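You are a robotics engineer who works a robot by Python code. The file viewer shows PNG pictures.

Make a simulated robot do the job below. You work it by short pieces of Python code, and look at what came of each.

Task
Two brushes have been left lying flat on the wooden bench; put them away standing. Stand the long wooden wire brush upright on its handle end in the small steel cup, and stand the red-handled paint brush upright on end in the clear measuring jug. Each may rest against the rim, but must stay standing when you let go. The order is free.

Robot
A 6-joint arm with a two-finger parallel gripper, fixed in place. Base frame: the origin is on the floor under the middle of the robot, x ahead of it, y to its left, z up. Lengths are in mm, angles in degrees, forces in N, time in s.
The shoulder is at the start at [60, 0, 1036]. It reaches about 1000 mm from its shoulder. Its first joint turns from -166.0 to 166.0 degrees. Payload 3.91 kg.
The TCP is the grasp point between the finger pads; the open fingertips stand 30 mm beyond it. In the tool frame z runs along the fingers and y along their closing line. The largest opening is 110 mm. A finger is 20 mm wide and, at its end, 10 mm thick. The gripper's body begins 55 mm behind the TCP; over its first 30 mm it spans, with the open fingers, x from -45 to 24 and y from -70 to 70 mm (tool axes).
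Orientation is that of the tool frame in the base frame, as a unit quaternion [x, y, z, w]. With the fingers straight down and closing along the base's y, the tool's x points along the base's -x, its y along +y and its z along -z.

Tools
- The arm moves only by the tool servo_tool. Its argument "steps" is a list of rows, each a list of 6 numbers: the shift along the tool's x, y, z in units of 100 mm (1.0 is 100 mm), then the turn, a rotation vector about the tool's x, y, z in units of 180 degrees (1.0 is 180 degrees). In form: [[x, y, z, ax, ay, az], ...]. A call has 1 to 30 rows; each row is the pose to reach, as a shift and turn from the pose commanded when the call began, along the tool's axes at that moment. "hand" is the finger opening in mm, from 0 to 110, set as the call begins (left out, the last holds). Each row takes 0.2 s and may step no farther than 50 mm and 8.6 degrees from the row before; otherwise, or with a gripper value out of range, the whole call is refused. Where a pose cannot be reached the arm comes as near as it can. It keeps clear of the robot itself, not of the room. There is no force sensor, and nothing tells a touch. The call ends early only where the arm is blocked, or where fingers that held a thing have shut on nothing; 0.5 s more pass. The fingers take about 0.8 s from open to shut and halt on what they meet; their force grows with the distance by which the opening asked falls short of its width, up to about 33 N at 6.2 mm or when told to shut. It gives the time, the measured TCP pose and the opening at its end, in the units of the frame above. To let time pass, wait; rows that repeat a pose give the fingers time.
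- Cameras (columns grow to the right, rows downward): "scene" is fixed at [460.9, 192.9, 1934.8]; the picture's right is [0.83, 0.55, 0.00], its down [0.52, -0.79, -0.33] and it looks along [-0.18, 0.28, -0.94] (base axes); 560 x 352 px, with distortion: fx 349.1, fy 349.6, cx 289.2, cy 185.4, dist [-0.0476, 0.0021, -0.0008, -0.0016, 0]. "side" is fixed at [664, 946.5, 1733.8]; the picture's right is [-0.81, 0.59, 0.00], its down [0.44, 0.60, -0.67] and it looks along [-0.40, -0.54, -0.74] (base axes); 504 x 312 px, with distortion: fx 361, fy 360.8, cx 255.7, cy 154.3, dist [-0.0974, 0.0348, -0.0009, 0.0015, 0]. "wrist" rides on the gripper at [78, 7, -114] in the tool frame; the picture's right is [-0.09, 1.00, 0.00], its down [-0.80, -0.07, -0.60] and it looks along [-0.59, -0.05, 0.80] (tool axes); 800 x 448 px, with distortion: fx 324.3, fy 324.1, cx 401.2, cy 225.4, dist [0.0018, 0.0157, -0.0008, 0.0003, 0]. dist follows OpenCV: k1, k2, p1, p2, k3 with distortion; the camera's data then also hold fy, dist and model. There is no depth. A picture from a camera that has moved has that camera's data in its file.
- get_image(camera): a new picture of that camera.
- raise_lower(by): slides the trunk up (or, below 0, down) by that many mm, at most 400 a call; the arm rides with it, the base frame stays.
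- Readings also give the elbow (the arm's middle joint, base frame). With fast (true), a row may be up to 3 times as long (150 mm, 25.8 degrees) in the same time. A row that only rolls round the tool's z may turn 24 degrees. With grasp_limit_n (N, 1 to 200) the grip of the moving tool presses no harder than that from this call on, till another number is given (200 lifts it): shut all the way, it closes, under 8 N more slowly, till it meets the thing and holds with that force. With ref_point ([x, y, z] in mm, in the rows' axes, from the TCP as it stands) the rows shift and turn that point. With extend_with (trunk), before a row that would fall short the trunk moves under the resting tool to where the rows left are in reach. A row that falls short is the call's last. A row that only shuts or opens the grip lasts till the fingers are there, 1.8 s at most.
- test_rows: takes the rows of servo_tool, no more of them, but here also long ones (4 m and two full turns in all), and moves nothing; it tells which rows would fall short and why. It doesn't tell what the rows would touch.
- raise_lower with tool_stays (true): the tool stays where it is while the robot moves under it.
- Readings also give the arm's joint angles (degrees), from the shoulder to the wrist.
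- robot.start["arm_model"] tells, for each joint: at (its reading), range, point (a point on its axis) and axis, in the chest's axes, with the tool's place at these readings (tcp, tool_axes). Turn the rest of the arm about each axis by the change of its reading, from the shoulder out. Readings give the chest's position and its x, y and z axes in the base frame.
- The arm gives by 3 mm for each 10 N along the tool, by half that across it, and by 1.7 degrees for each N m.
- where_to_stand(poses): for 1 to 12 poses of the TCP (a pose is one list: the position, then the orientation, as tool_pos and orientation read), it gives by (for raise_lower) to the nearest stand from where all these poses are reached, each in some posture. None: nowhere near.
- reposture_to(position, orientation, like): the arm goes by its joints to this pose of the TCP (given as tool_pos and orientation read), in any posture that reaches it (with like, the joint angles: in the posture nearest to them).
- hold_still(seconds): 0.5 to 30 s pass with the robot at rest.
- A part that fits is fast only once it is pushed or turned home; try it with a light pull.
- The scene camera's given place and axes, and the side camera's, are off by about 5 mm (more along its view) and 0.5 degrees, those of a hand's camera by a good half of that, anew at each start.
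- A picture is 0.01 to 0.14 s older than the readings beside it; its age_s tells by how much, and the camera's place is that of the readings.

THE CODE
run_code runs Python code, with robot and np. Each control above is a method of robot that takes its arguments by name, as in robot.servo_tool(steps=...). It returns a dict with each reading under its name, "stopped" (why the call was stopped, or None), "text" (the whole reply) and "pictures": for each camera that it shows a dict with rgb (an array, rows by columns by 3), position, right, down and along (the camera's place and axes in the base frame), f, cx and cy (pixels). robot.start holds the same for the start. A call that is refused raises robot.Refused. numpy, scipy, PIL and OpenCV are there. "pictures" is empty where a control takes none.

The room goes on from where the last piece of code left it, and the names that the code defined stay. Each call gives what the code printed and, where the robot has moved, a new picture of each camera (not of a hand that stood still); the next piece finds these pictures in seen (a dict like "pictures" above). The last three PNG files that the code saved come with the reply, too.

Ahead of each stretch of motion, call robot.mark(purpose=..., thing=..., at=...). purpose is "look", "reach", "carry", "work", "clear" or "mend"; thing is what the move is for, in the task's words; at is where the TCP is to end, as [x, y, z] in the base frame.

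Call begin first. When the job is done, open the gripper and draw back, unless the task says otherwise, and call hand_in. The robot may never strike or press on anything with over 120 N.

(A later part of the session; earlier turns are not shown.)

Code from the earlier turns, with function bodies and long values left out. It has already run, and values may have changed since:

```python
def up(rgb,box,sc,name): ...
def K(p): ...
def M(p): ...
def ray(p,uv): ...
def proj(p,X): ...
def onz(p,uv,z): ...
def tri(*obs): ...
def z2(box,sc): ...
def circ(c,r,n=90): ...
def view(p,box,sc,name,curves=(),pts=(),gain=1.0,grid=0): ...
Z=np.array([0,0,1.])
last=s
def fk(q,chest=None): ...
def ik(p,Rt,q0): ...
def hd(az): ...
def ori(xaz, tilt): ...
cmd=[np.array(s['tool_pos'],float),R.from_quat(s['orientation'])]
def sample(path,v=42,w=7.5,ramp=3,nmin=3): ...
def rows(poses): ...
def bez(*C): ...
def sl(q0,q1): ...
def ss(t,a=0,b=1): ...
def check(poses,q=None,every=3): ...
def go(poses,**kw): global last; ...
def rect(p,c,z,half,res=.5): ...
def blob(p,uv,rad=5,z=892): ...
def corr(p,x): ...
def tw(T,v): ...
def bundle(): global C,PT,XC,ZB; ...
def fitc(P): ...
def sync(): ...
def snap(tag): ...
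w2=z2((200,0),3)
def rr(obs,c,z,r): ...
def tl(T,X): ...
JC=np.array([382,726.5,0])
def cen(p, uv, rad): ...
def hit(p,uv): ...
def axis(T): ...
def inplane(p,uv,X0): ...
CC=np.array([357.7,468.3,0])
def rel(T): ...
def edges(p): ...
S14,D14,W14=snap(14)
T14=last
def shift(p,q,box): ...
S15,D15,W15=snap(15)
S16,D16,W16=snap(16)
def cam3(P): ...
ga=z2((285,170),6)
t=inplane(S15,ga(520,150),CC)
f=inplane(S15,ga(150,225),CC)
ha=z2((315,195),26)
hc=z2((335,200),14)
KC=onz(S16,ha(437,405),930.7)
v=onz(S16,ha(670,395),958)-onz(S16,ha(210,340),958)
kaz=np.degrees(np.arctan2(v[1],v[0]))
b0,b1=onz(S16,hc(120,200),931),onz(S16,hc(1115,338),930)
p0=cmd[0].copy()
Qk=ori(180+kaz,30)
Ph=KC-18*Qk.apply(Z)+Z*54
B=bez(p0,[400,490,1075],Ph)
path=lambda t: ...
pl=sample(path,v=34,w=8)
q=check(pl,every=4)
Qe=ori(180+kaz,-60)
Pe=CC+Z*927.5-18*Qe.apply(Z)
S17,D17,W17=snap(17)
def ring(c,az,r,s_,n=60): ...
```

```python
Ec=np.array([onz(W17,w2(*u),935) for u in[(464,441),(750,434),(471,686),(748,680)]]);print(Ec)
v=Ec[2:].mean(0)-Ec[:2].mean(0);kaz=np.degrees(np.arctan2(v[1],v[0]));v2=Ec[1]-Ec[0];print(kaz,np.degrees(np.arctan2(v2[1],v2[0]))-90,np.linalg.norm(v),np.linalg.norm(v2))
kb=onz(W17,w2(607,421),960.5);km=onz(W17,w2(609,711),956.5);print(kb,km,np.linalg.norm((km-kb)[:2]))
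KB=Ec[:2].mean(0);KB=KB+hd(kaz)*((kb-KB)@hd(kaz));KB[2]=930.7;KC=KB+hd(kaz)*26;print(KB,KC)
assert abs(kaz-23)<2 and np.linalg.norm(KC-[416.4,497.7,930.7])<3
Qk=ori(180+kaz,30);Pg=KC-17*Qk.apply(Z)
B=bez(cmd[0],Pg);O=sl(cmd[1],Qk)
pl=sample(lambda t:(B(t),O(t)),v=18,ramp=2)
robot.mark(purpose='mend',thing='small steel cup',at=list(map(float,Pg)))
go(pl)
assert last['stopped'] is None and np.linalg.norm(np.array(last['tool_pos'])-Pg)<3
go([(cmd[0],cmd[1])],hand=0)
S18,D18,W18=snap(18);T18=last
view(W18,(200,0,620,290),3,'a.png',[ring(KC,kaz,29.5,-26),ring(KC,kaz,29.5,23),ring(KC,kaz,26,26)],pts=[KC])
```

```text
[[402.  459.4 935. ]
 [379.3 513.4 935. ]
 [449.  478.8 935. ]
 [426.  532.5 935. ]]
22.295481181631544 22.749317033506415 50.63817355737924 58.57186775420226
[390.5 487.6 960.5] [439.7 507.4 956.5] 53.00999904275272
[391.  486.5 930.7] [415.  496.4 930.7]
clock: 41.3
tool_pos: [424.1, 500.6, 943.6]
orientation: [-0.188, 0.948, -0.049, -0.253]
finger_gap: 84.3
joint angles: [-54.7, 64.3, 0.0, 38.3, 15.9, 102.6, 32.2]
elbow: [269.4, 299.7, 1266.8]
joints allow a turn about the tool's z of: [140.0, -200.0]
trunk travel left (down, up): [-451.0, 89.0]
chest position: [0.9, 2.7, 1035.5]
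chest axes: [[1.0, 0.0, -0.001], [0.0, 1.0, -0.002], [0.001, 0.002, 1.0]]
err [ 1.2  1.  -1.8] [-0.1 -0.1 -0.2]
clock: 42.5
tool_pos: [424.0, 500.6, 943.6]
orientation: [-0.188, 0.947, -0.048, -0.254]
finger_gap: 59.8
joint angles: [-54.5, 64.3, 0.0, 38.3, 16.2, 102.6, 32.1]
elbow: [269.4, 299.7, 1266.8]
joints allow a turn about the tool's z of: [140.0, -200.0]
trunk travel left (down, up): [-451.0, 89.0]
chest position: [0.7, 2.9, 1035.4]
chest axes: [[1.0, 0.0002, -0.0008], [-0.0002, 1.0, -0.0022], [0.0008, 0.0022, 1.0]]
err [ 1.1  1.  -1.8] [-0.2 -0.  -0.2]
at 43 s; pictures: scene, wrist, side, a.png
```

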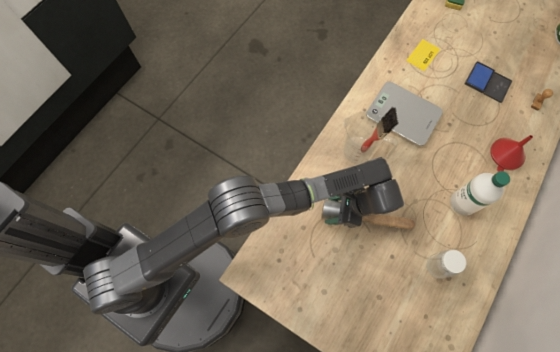

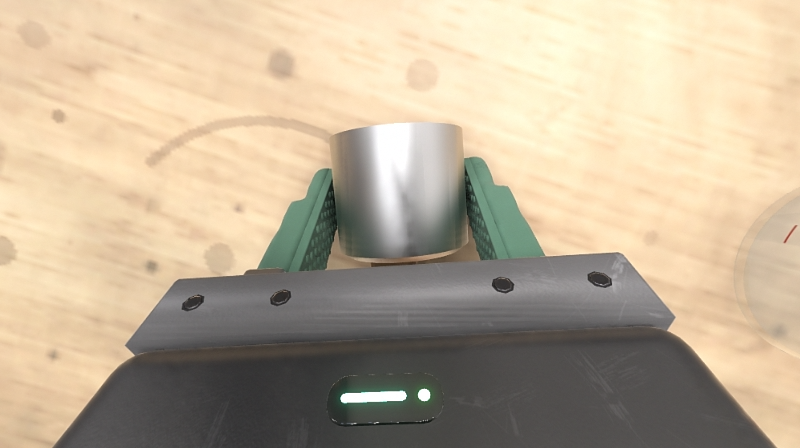

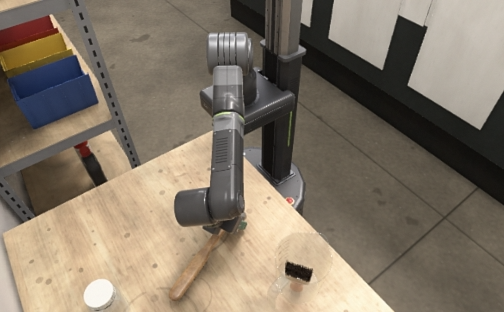

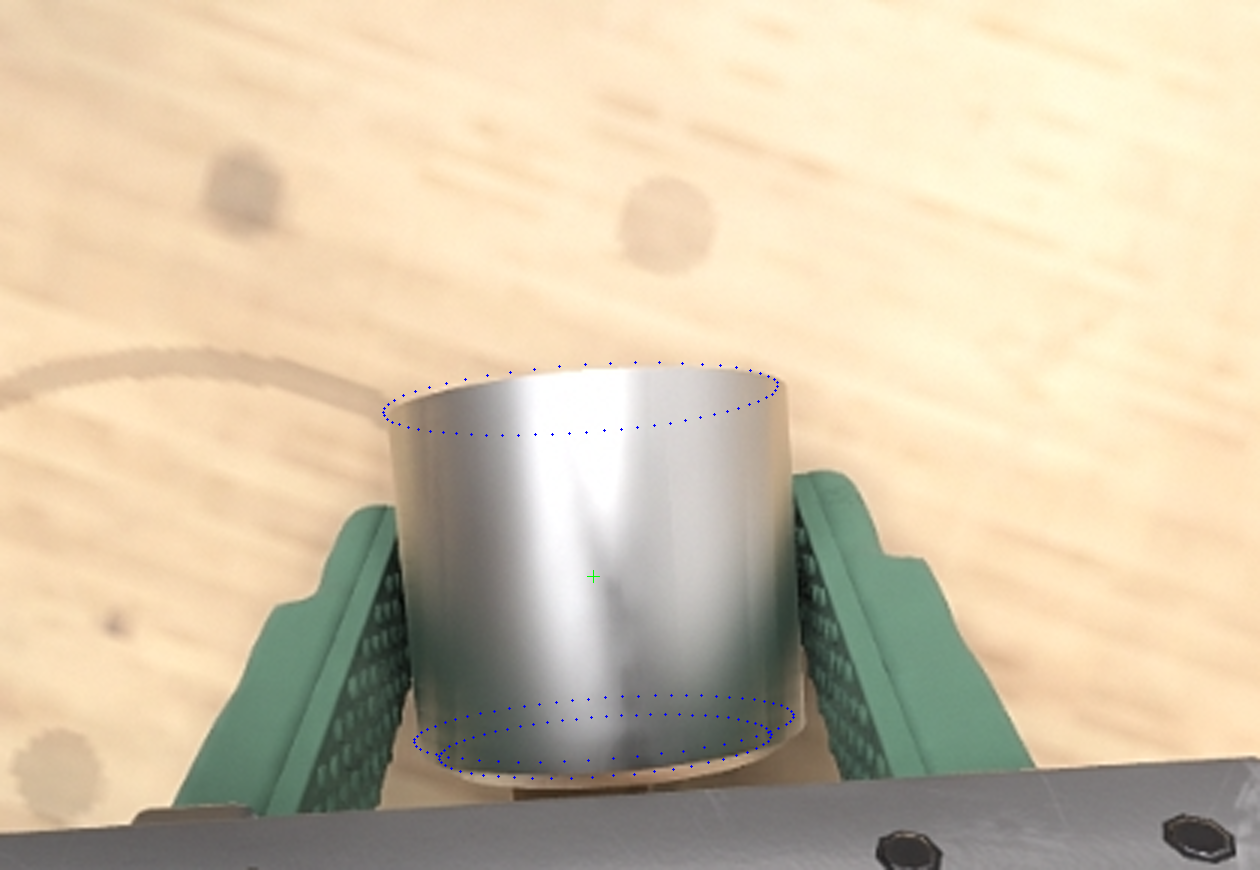

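```python
kt=cmd[1].inv().apply(KC+hd(kaz)*.7-hd(kaz)*1.0+Z*1.2-cmd[0]);kt[1]=0;print(kt)
c0=cmd[0]+cmd[1].apply(kt);cend=CC-2*hd(24.7)+Z*(901.2+26+.8)
def path(t):
    x=ss(t,-.15,.42);x=(x-ss(0,-.15,.42))/(1-ss(0,-.15,.42))
    c_=c0+(cend-c0)*x;c_[2]=c0[2]+4*ss(t,0,.08)+17*ss(t,.27,.55)+(cend[2]-c0[2]-21)*ss(t,.66,1)
    Q=ori(180+kaz,30-90*ss(t,.3,.93));return c_-Q.apply(kt),Q
pl=sample(path,v=16,w=7);print(len(pl));q=check(pl,every=3)
hb=hd(24.7);fo=b1-271*hb
ut_=cmd[1].inv().apply(hd(kaz));nt_=cmd[1].inv().apply(Z)
for p,Q in pl:
    cs_=np.array([p+Q.apply(kt+ut_*a_+nt_*b_) for a_,b_ in[(-26,-30),(27,-30),(27,30),(-26,30)]])
    print(np.c_[(cs_-fo)@hb,cs_[:,2]].ravel(),(p+Q.apply([78,7,-114])))
tr=robot.test_rows(steps=rows(pl))['text'];print(tr)
```

```text
[ 0.9  0.  16.1]
20
0 [419.7 498.1 946.1] [-54.9  63.6   0.   39.5  15.9 102.4  32.5] 0.0
3 [385.4 481.3 949.4] [-56.4  58.7   0.   49.1  16.4  97.5  32.6] 0.0
6 [361.1 469.6 963. ] [-60.1  49.4   0.   63.1  10.5  81.5  35. ] 0.0
9 [355.8 467.4 969. ] [-65.3  41.4   0.   78.1  -2.8  58.2  44.4] 0.0
12 [350.6 465.3 968. ] [-70.5  37.3   0.   94.7 -31.3  35.7  71.9] 0.0
15 [346.  463.4 959.4] [-69.1  38.7   0.  109.2 -93.2  30.9 130.8] 0.0
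18 [343.4 462.3 939.4] [ -68.7   45.2    0.   113.1 -120.5   46.7  158.3] 0.0
19 [343.4 462.3 936.8] [ -68.6   45.6    0.   113.  -120.8   46.9  158.7] 0.0
[ -8.9 902.6  44.  902.6  44.  962.6  -8.9 962.6] [ 407.2  500.5 1083.8]
[-17.3 905.6  35.7 905.6  35.7 965.6 -17.3 965.6] [ 399.7  496.8 1086.8]
[-31.4 905.9  21.5 905.9  21.5 965.9 -31.4 965.9] [ 387.   490.6 1087.1]
[-47.1 905.9   5.8 905.9   5.8 965.9 -47.1 965.9] [ 372.9  483.7 1087.1]
[-62.7 906.7  -9.8 906.7  -9.8 966.7 -62.7 966.7] [ 358.8  476.8 1087.9]
[-67.3 910.8 -14.6 916.2 -20.8 975.9 -73.4 970.5] [ 337.6  467.6 1093.6]
[-63.6 912.9 -12.  924.6 -25.2 983.1 -76.8 971.4] [ 320.8  460.6 1095. ]
[-59.3 913.9  -9.4 931.7 -29.5 988.2 -79.4 970.4] [ 304.7  454.1 1092.8]
[-54.8 914.1  -7.4 937.7 -34.1 991.4 -81.5 967.8] [ 289.4  447.8 1087.2]
[-50.1 913.5  -5.9 942.7 -38.8 992.8 -83.1 963.7] [ 274.9  441.8 1078.3]
[-45.4 913.2  -4.9 947.4 -43.6 993.2 -84.1 959. ] [ 261.6  436.4 1067.3]
[-40.6 913.4  -4.6 952.3 -48.5 993.1 -84.5 954.3] [ 249.6  431.5 1054.6]
[-35.9 914.2  -4.8 957.1 -53.2 992.4 -84.4 949.5] [ 239.1  427.1 1040.5]
[-31.4 915.   -5.6 961.3 -57.9 990.5 -83.7 944.3] [ 230.2  423.5 1024.5]
[-27.  915.   -6.9 964.1 -62.4 986.8 -82.5 937.8] [ 223.1  420.6 1006.2]
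[-22.9 914.3  -8.8 965.4 -66.6 981.3 -80.7 930.2] [217.9 418.4 985.9]
[-19.1 912.5 -11.2 964.9 -70.5 973.8 -78.4 921.4] [214.6 417.1 963.4]
[-16.2 909.4 -13.6 962.3 -73.5 965.3 -76.1 912.4] [213.4 416.6 942.6]
[-14.9 904.6 -14.9 957.6 -74.9 957.6 -74.9 904.6] [213.3 416.6 928.9]
[-14.9 902.  -14.9 955.  -74.9 955.  -74.9 902. ] [213.3 416.6 926.3]
every row is in reach
at 43 s; pictures: scene, wrist, side
```

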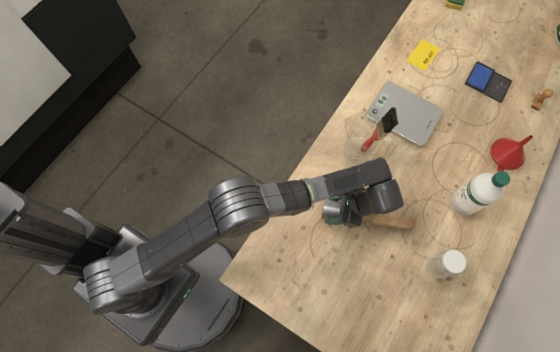

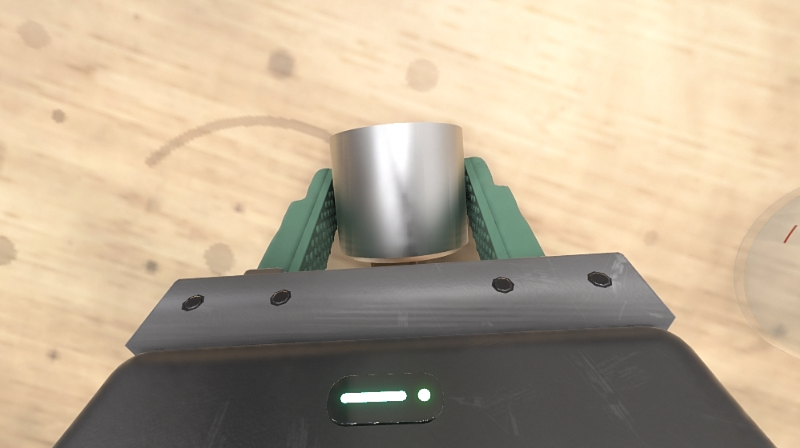

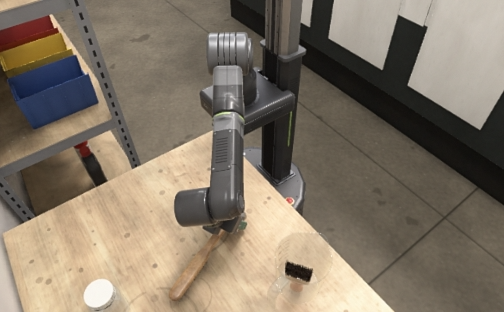

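```python
robot.mark(purpose='mend',thing='small steel cup',at=list(map(float,pl[-1][0])))
go(pl)
S19,D19,W19=snap(19);T19=last
C2=cend*[1,1,0];ccs=[circ(C2+Z*950,30),circ(C2+Z*950.5,22),circ(C2+Z*901.2,30)]
view(W19,(200,0,620,290),3,'a.png',ccs)
view(D19,(205,165,285,245),12,'b.png',ccs)
view(S19,(280,180,360,230),13,'c.png',ccs)
```

```text
clock: 47.0
tool_pos: [342.7, 463.2, 936.1]
orientation: [-0.167, 0.85, 0.095, 0.49]
finger_gap: 59.8
joint angles: [-68.6, 45.7, 0.0, 112.9, -120.6, 46.8, 158.6]
elbow: [162.3, 253.2, 1372.4]
joints allow a turn about the tool's z of: [10.0, -330.0]
trunk travel left (down, up): [-451.0, 89.0]
chest position: [0.9, 1.7, 1035.8]
chest axes: [[1.0, 0.0, -0.0004], [0.0, 1.0, -0.0019], [0.0004, 0.0019, 1.0]]
err [-0.7  0.9 -0.7] [ 0.2  0.1 -0. ]
at 47 s; pictures: scene, wrist, side, a.png, b.png, c.png
```

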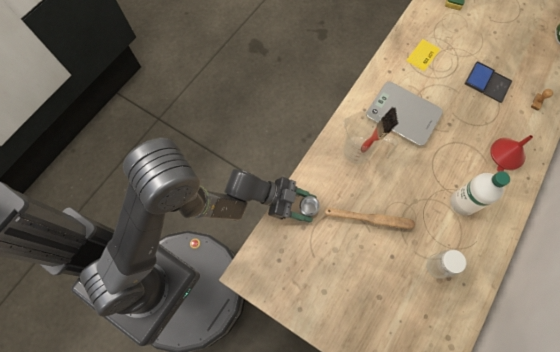

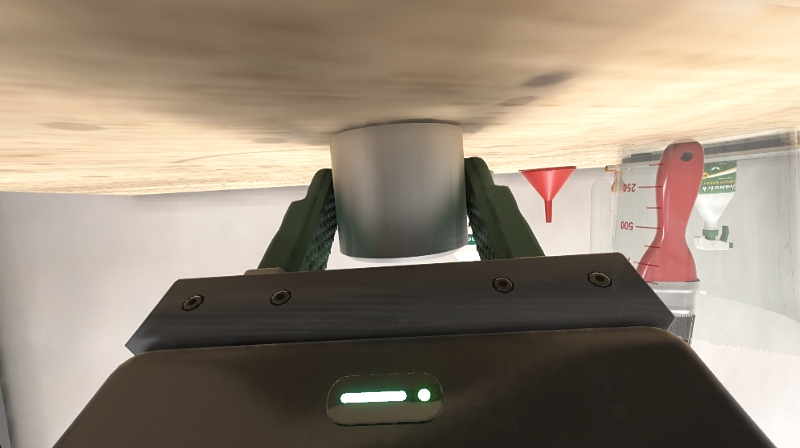

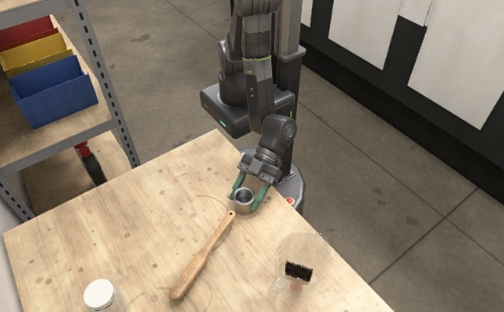

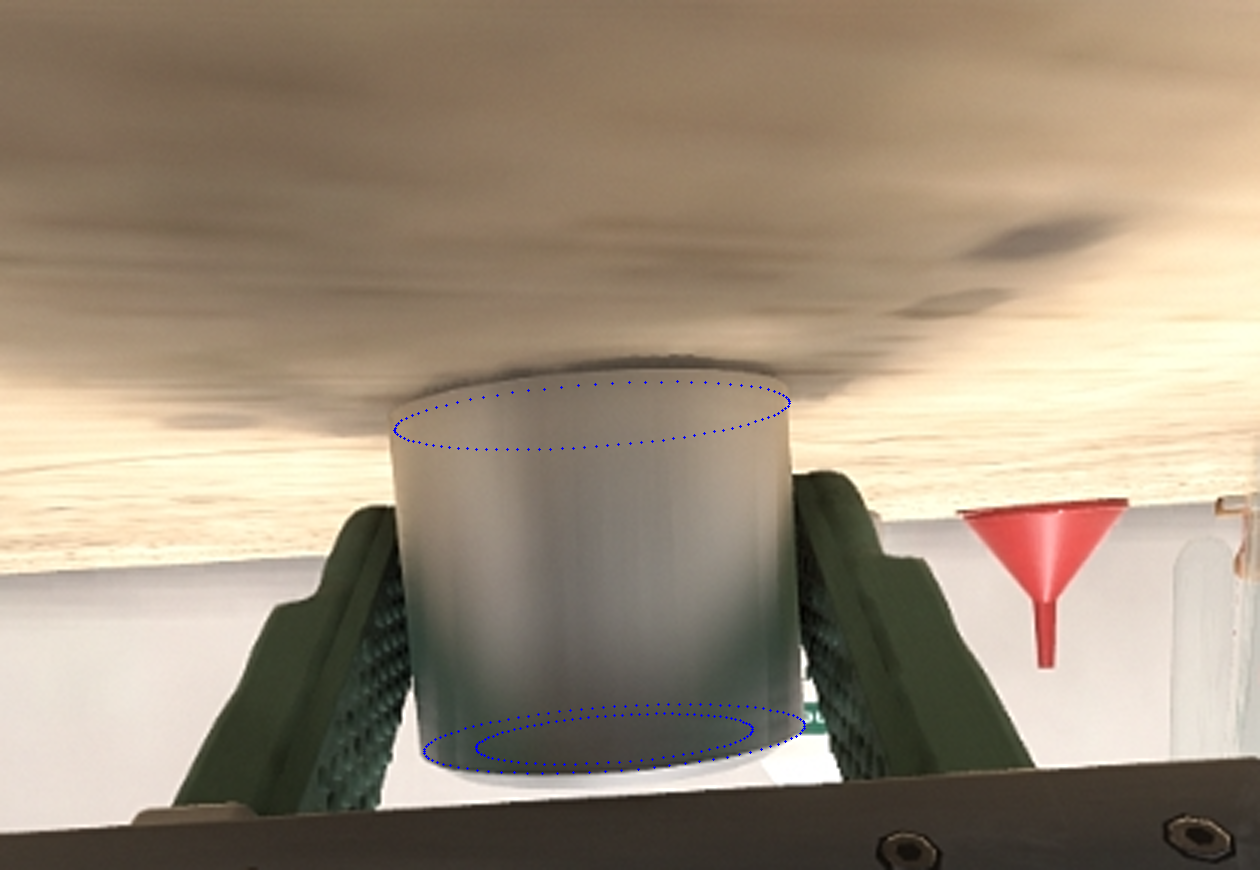

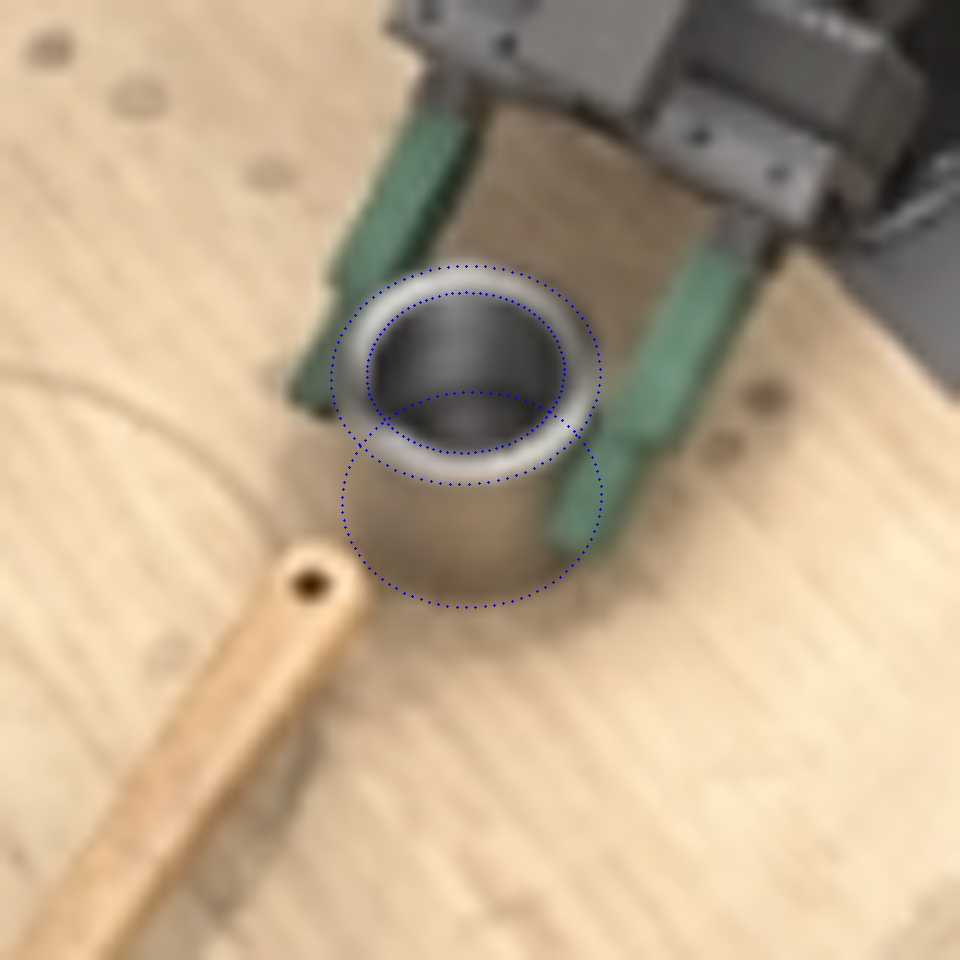

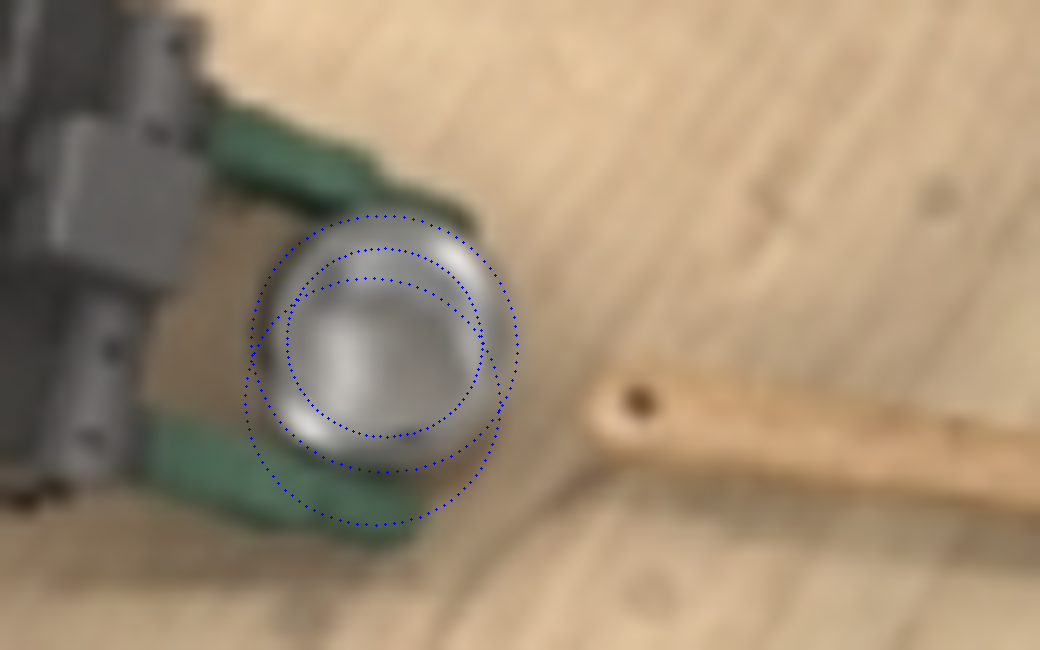

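```python
robot.mark(purpose='mend',thing='small steel cup',at=list(map(float,cmd[0]-1.2*Z)))
go([(cmd[0]-1.2*Z,cmd[1])]*2,hand=78)
S20,D20,W20=snap(20);T20=last
h2=tri((S20,z2((280,180),13)(640,402)),(D20,z2((205,165),12)(311,584)));print(h2)
b1=onz(S20,hc(1115,338),929);print(b1,np.degrees(np.arctan2(*(b1-h2[0])[1::-1])),np.linalg.norm(b1-h2[0]))
G1=b1-hd(24.9)*(271-166);print(G1)
q0=np.array([-50,60,0,40,10,90,40.])
for G_,az,tilt in[(G1,204.9,48),(G1,204.9,20),(G1,204.9,0),([520,490,929],150,48),([505,470,929],160,48),([495,440,929],170,48),([480,400,929],190,48)]:
    Q=ori(az,tilt);print(G_,az,tilt,*ik(np.array(G_)-17*Q.apply(Z),Q,q0))
view(W20,(200,0,620,290),3,'a.png',ccs)
view(S20,(335,200,425,240),14,'c.png',pts=[G1])
view(S14,(295,165,340,200),26,'b.png',[np.array([tw(T14,[-45,y,-55]) for y in range(-20,21,2)]),axis(T14)])
```

```text
clock: 47.6
tool_pos: [342.7, 462.9, 935.7]
orientation: [-0.166, 0.849, 0.097, 0.493]
finger_gap: 77.8
joint angles: [-68.6, 46.0, 0.0, 112.9, -121.2, 47.4, 159.4]
elbow: [160.7, 256.0, 1369.5]
joints allow a turn about the tool's z of: [10.0, -330.0]
trunk travel left (down, up): [-451.0, 89.0]
chest position: [0.6, 1.3, 1036.0]
chest axes: [[1.0, 0.0, -0.0001], [0.0, 1.0, -0.0016], [0.0001, 0.0016, 1.0]]
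err [-0.7  0.6  0.1] [ 0.1 -0.3  0.1]
(array([411.6, 489.1, 941.9]), array([0.5, 0.5]))
[644.8 596.1 929. ] 24.646635115539436 256.8637255724816
[549.5 551.9 929. ]
[549.5 551.9 929. ] 204.9 48 [-47.3  92.6   0.  -20.5  30.2 136.9  42.4] 39.35355766363932
[549.5 551.9 929. ] 204.9 20 [-50.9  89.3   0.  -16.5  10.3 123.1  30.6] 5.50685969614073
[549.5 551.9 929. ] 204.9 0 [-53.6  68.4   0.   28.   -0.1  83.6  28.7] 1.5916157281026244e-12
[520, 490, 929] 150 48 [-37.8  69.7   0.   29.9  44.2  99.5  67.7] 4.547473508864641e-13
[505, 470, 929] 160 48 [-38.5  70.    0.   29.8  41.1 105.6  60.7] 1.1368683772161603e-13
[495, 440, 929] 170 48 [-38.7  69.6   0.   31.3  36.6 110.8  52.1] 1.7053025658242404e-13
[480, 400, 929] 190 48 [-41.   69.6   0.   33.1  25.8 118.3  34.9] 3.410605131648481e-13
at 48 s; pictures: scene, wrist, side, a.png, c.png, b.png
```

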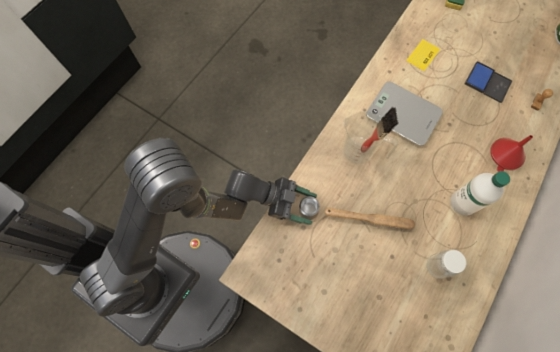

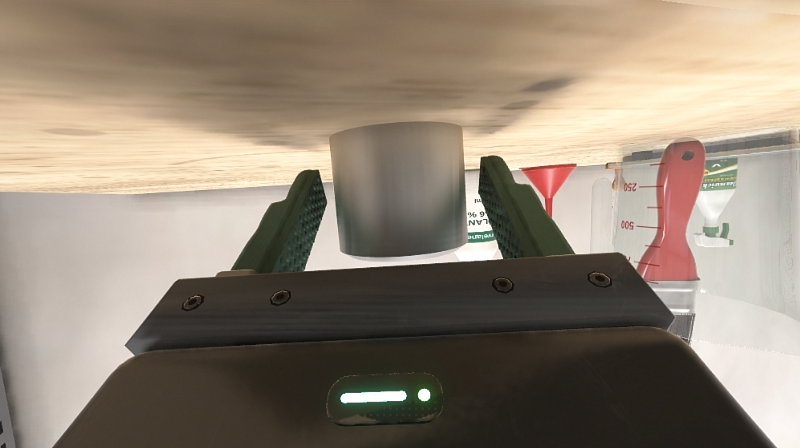

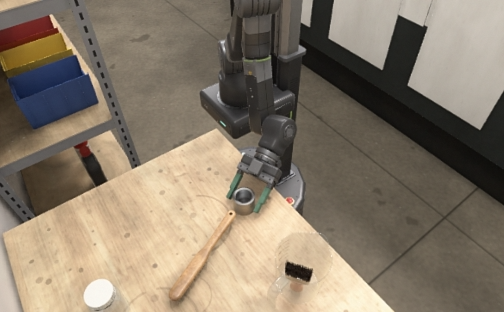

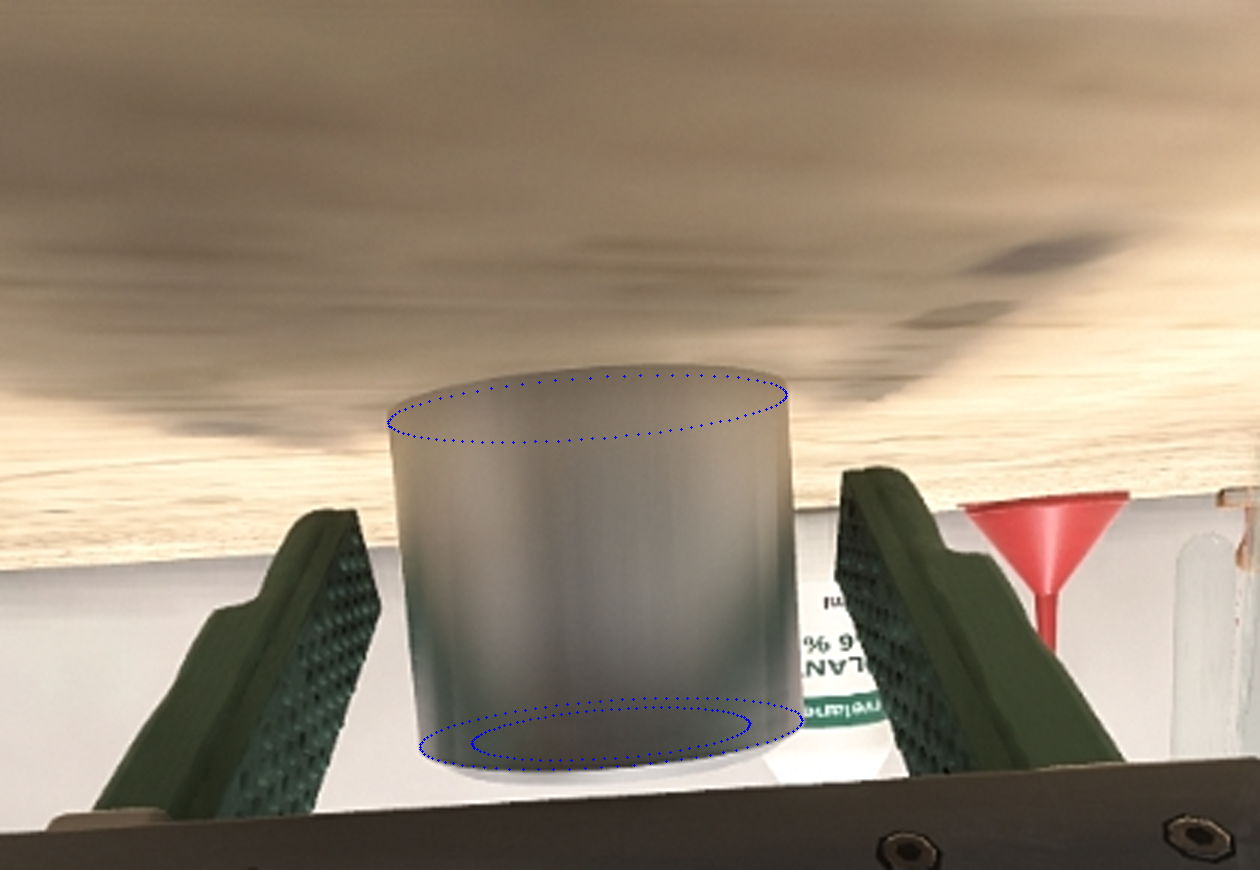

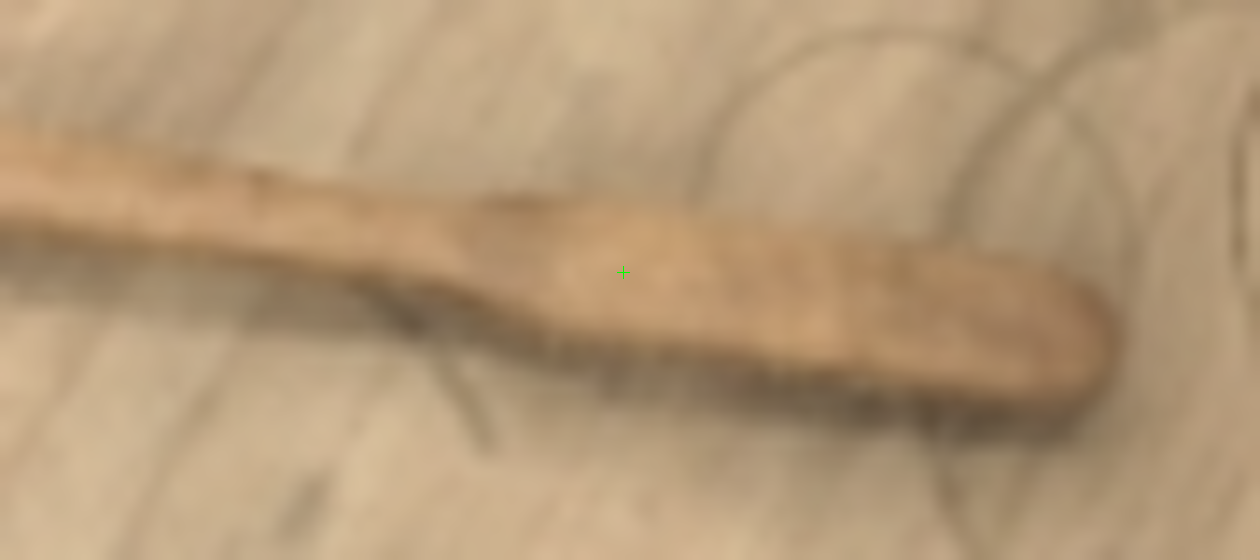

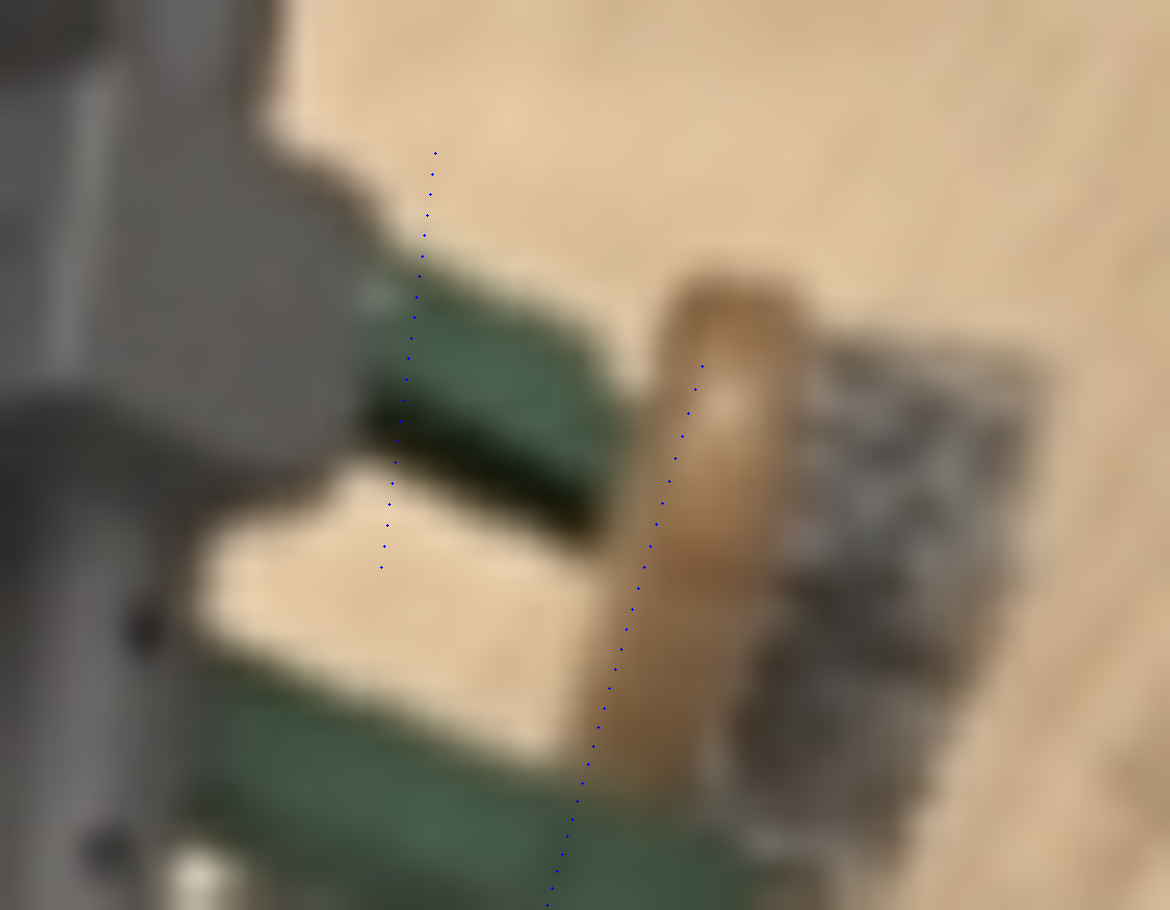

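```python
G1=b1-hd(24.7)*(271-168);Q1=ori(204.7,3);Pg=G1-17*Q1.apply(Z);Ph=Pg+Z*36
p0=cmd[0].copy();B=bez(p0,p0+[-12,-5,95],[420,495,1040],Ph+[-15,-7,30],Ph)
path=lambda t:(B(t),ori(180+kaz+(24.7-kaz)*t,-60+63*ss(t,.05,.95)))
pl=sample(path,v=30,w=7);print(len(pl));q=check(pl,every=3)
pts=np.array([[x,y,z] for x in(-10,10) for y in(-30,30) for z in(0,15,30)]+[[24,0,-55],[95,7,-100]])
for p,Q in pl:
    X=p+Q.apply(pts);d=np.hypot(*(X-C2)[:,:2].T);print(p,X[:,2].min().round(),np.maximum(d-30,X[:,2]-953).min().round())
robot.mark(purpose='mend',thing='long wooden wire brush',at=list(map(float,Ph)))
go(pl)
S21,D21,W21=snap(21)
view(W21,(200,0,620,290),3,'a.png',[np.array([b1-hd(24.7)*x for x in range(0,272,6)])],pts=[G1])
```

```text
14
0 [342.7 462.  942.5] [ -68.9   44.9    0.   112.9 -120.    46.6  157.8] 0.0
3 [ 368.1  473.  1004.3] [-67.7  36.1   0.  106.9 -96.   33.2 129.3] 0.0
6 [ 426.8  498.4 1020.4] [-65.3  39.    0.   82.8 -31.5  39.5  63.1] 0.0
9 [ 492.4  527.  1013. ] [-57.7  52.1   0.   51.   -5.3  69.5  35.2] 0.0
12 [549.3 552.2 986. ] [-53.2  68.9   0.   20.4   1.4  93.3  28.6] 0.0
13 [552.  553.4 982. ] [-53.1  69.6   0.   19.5   1.4  93.5  28.4] 0.0
[342.7 462.  942.5] 910.0 0.0
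[342.8 462.1 959.4] 927.0 1.0
[350.3 465.4 984.7] 959.0 7.0
[ 368.1  473.  1004.3] 978.0 25.0
[ 387.2  481.3 1013.7] 985.0 32.0
[ 406.7  489.7 1018.5] 988.0 42.0
[ 426.8  498.4 1020.4] 989.0 52.0
[ 447.6  507.4 1020. ] 989.0 66.0
[ 469.3  516.9 1017.7] 986.0 88.0
[ 492.4  527.  1013. ] 982.0 111.0
[ 517.8  538.2 1005.1] 975.0 121.0
[538.5 547.4 994.9] 965.0 145.0
[549.3 552.2 986. ] 955.0 138.0
[552.  553.4 982. ] 951.0 134.0
clock: 51.5
tool_pos: [551.2, 553.6, 980.6]
orientation: [-0.214, 0.976, -0.004, -0.025]
finger_gap: 77.8
joint angles: [-52.9, 69.0, 0.0, 20.7, 1.6, 92.6, 28.4]
elbow: [289.0, 304.4, 1237.3]
joints allow a turn about the tool's z of: [140.0, -200.0]
trunk travel left (down, up): [-451.0, 89.0]
chest position: [0.1, 2.1, 1034.6]
chest axes: [[1.0, 0.0, -0.0012], [0.0, 1.0, -0.0022], [0.0012, 0.0022, 1.0]]
err [-0.8  0.2 -1.4] [-0.2 -0.1 -0. ]
at 52 s; pictures: scene, wrist, side, a.png
```

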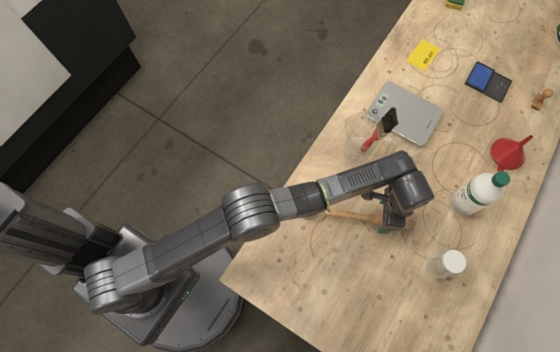

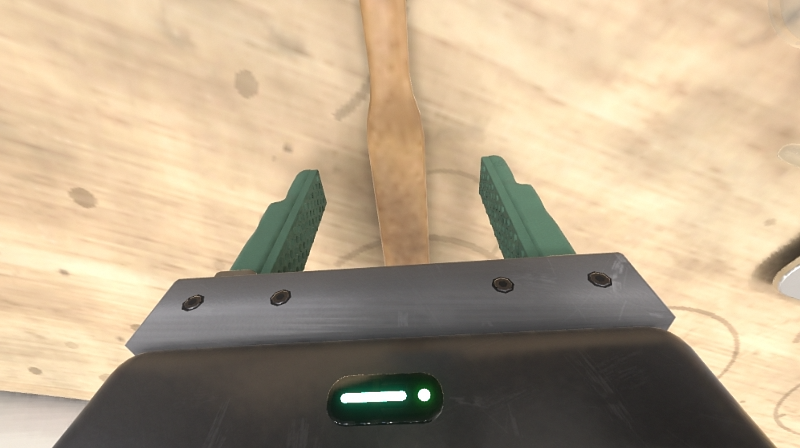

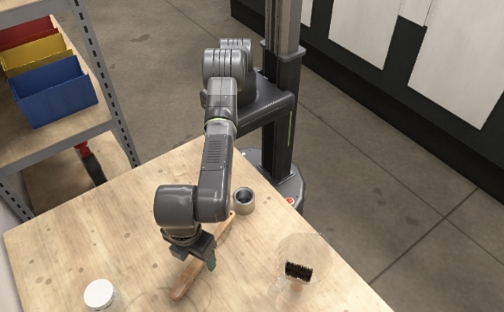

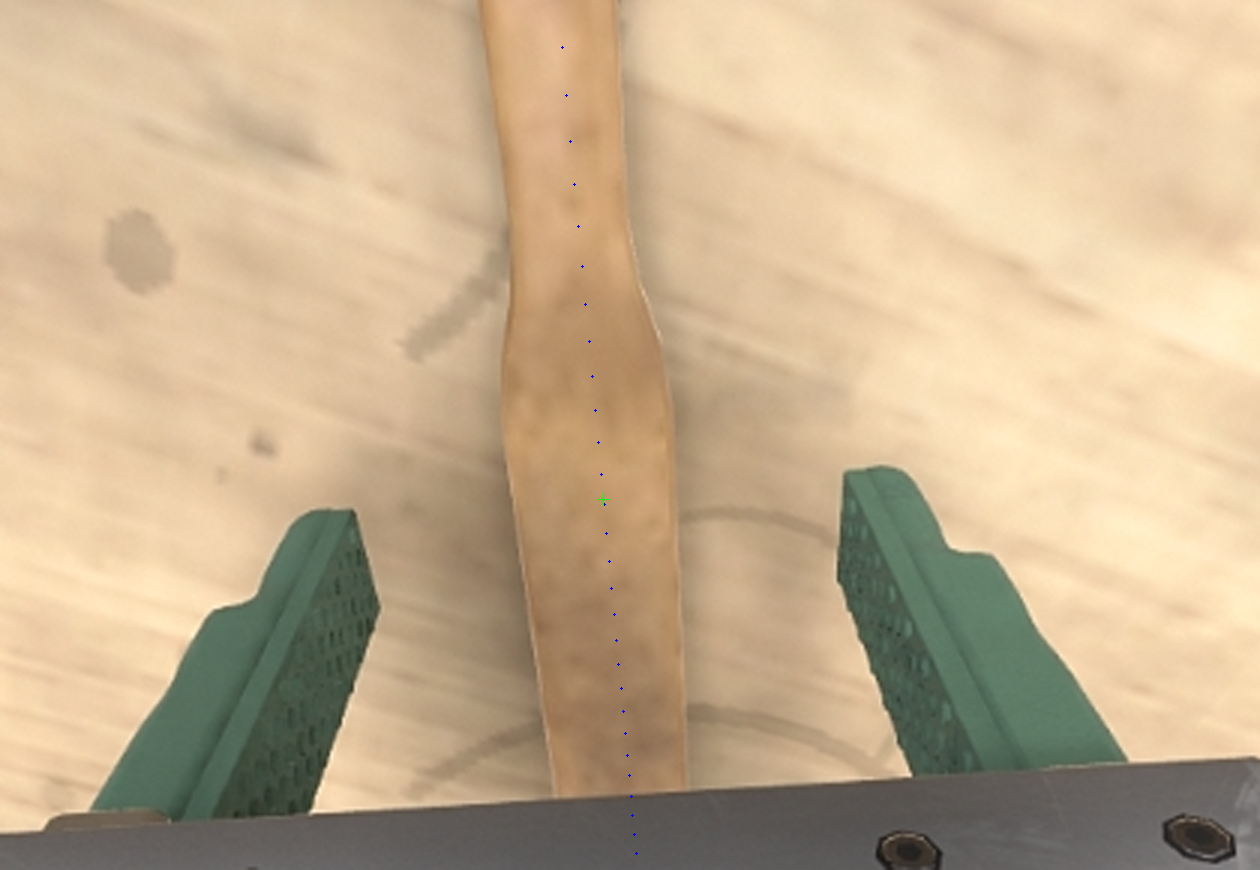

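```python
G1c=G1-1.4*hd(114.7);Pg=G1c-17*Q1.apply(Z)+[.5,0,.5]
G2=np.array([520,490,929.]);dz=Pg-(G1c-17*Q1.apply(Z))
def path2(t):
    Q=ori(204.7-54.7*ss(t,.04,.85),3);g=G1c+(G2-G1c)*ss(t,.12,.95)+Z*14*(ss(t,0,.2)-ss(t,.8,1));return g-17*Q.apply(Z)+dz,Q
p2=sample(path2,v=22,w=7);f_=Q1.inv().apply(G1c-168*hd(24.7)-Pg)
dd=np.array([[np.linalg.norm((p+Q.apply(f_)-c_)[:2]) for c_ in(C2,JC)] for p,Q in [path2(t) for t in np.linspace(0,1,50)]]).min(0);print(len(p2),dd)
assert dd[0]>42 and dd[1]>85
B=bez(cmd[0],Pg);pl=sample(lambda t:(B(t),Q1),v=17,ramp=2)
robot.mark(purpose='mend',thing='long wooden wire brush',at=list(map(float,Pg)))
go(pl,hand=56)
assert last['stopped'] is None and np.linalg.norm(np.array(last['tool_pos'])-Pg)<3.5
go([(cmd[0],cmd[1])],hand=0)
assert 27<last['finger_gap']<33
robot.mark(purpose='mend',thing='long wooden wire brush',at=list(map(float,p2[-1][0])))
go(p2)
S22,D22,W22=snap(22);T22=last
```

```text
12 [ 45.3 148.4]
clock: 52.8
tool_pos: [553.1, 552.5, 943.7]
orientation: [-0.213, 0.977, -0.003, -0.026]
finger_gap: 55.6
joint angles: [-52.8, 70.4, 0.0, 23.4, 1.6, 88.6, 28.2]
elbow: [296.2, 309.9, 1228.3]
joints allow a turn about the tool's z of: [140.0, -200.0]
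trunk travel left (down, up): [-451.0, 89.0]
chest position: [0.1, 2.2, 1034.6]
chest axes: [[1.0, 0.0, -0.0012], [0.0, 1.0, -0.0022], [0.0012, 0.0022, 1.0]]
err [ 0.   0.3 -2.8] [-0.3 -0.   0.1]
clock: 53.9
tool_pos: [553.0, 552.8, 943.4]
orientation: [-0.213, 0.977, -0.004, -0.027]
finger_gap: 29.2
joint angles: [-52.9, 70.6, 0.0, 23.1, 1.6, 88.8, 28.2]
elbow: [298.3, 308.7, 1225.2]
joints allow a turn about the tool's z of: [140.0, -200.0]
trunk travel left (down, up): [-451.0, 89.0]
chest position: [-0.0, 2.1, 1034.6]
chest axes: [[1.0, 0.0, -0.0012], [0.0, 1.0, -0.0021], [0.0012, 0.0021, 1.0]]
err [-0.1  0.6 -3.1] [-0.2  0.1  0.1]
clock: 56.8
tool_pos: [519.9, 490.3, 943.8]
orientation: [0.258, 0.966, 0.009, -0.026]
finger_gap: 29.2
joint angles: [-51.4, 58.3, 0.0, 48.1, 3.2, 73.7, 80.3]
elbow: [271.2, 264.7, 1303.9]
joints allow a turn about the tool's z of: [90.0, -250.0]
trunk travel left (down, up): [-451.0, 89.0]
chest position: [-0.1, 1.9, 1034.6]
chest axes: [[1.0, 0.0, -0.0011], [0.0, 1.0, -0.002], [0.0011, 0.002, 1.0]]
err [-1.4  0.7 -2.7] [-0.2  0.1 -0.1]
at 57 s; pictures: scene, wrist, side
```

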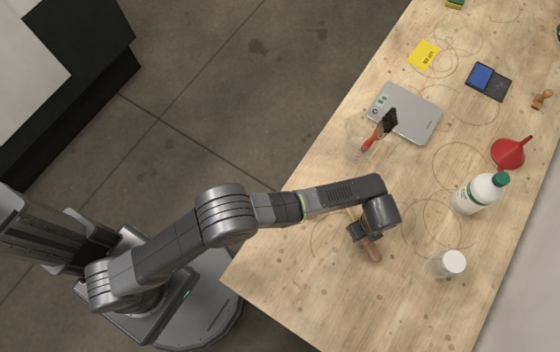

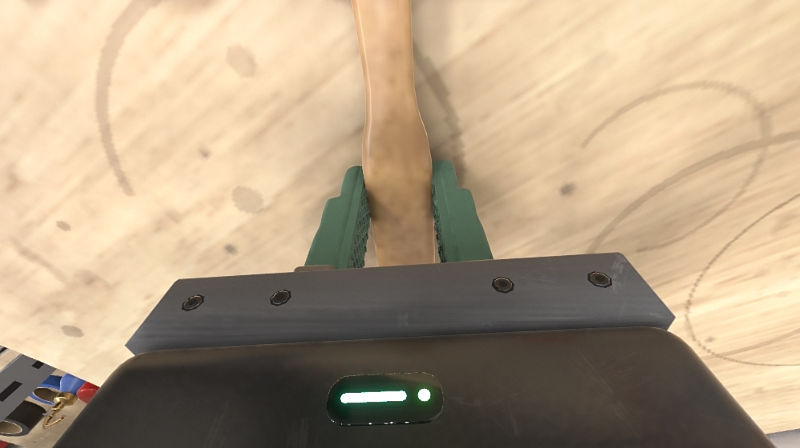

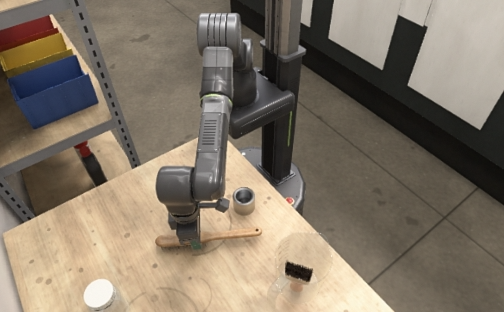

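```python
Gc=cmd[0]+17*cmd[1].apply(Z);print(Gc)
def path(t):
    Q=ori(150,3+48*t);return Gc+Z*2.0*t+hd(150)*1.0*t-(17-t)*Q.apply(Z),Q
pl=[(cmd[0],cmd[1])]+sample(path,v=15,w=7,ramp=3);print(len(pl));check(pl)
robot.mark(purpose='mend',thing='long wooden wire brush',at=list(map(float,pl[-1][0])))
go(pl[:1],hand=46)
go(pl[1:])
S23,D23,W23=snap(23);T23=last
view(W23,(200,0,620,290),3,'a.png',pts=[G2])
view(D23,(140,200,275,265),10,'b.png',pts=[G2])
view(S23,(325,185,400,275),11,'c.png')
```

```text
[520.5 490.  929.5]
11
0 [521.3 489.6 946.5] [-51.3  58.4   0.   47.8   3.   74.3  80.5] 0.0
3 [523.9 488.  946.2] [-47.6  60.1   0.   43.2  14.1  80.1  74.7] 0.0
6 [527.9 485.7 944.3] [-41.4  65.1   0.   35.2  32.3  91.7  68.9] 0.0
9 [530.3 484.4 941.8] [-37.4  70.1   0.   29.2  45.9 100.7  68. ] 0.0
10 [530.4 484.3 941.6] [-37.1  70.5   0.   28.8  46.8 101.3  68. ] 0.0
clock: 57.5
tool_pos: [519.9, 489.8, 943.7]
orientation: [0.258, 0.966, 0.008, -0.026]
finger_gap: 46.2
joint angles: [-51.4, 58.3, 0.0, 48.2, 3.3, 73.8, 80.3]
elbow: [271.2, 264.7, 1303.9]
joints allow a turn about the tool's z of: [90.0, -250.0]
trunk travel left (down, up): [-451.0, 89.0]
chest position: [-0.0, 1.9, 1034.6]
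chest axes: [[1.0, 0.0, -0.0011], [0.0, 1.0, -0.0019], [0.0011, 0.0019, 1.0]]
err [-1.4  0.2 -2.8] [-0.1  0.1 -0.1]
clock: 59.8
tool_pos: [531.2, 485.0, 940.2]
orientation: [0.231, 0.872, 0.113, -0.416]
finger_gap: 46.2
joint angles: [-37.1, 70.5, 0.0, 29.1, 46.9, 101.0, 67.3]
elbow: [371.3, 234.9, 1227.3]
joints allow a turn about the tool's z of: [100.0, -240.0]
trunk travel left (down, up): [-451.0, 89.0]
chest position: [0.6, 1.7, 1034.6]
chest axes: [[1.0, 0.0, -0.0018], [0.0, 1.0, -0.0017], [0.0018, 0.0017, 1.0]]
err [ 0.8  0.7 -1.4] [-0.   0.1 -0.3]
at 60 s; pictures: scene, wrist, side, a.png, b.png, c.png
```

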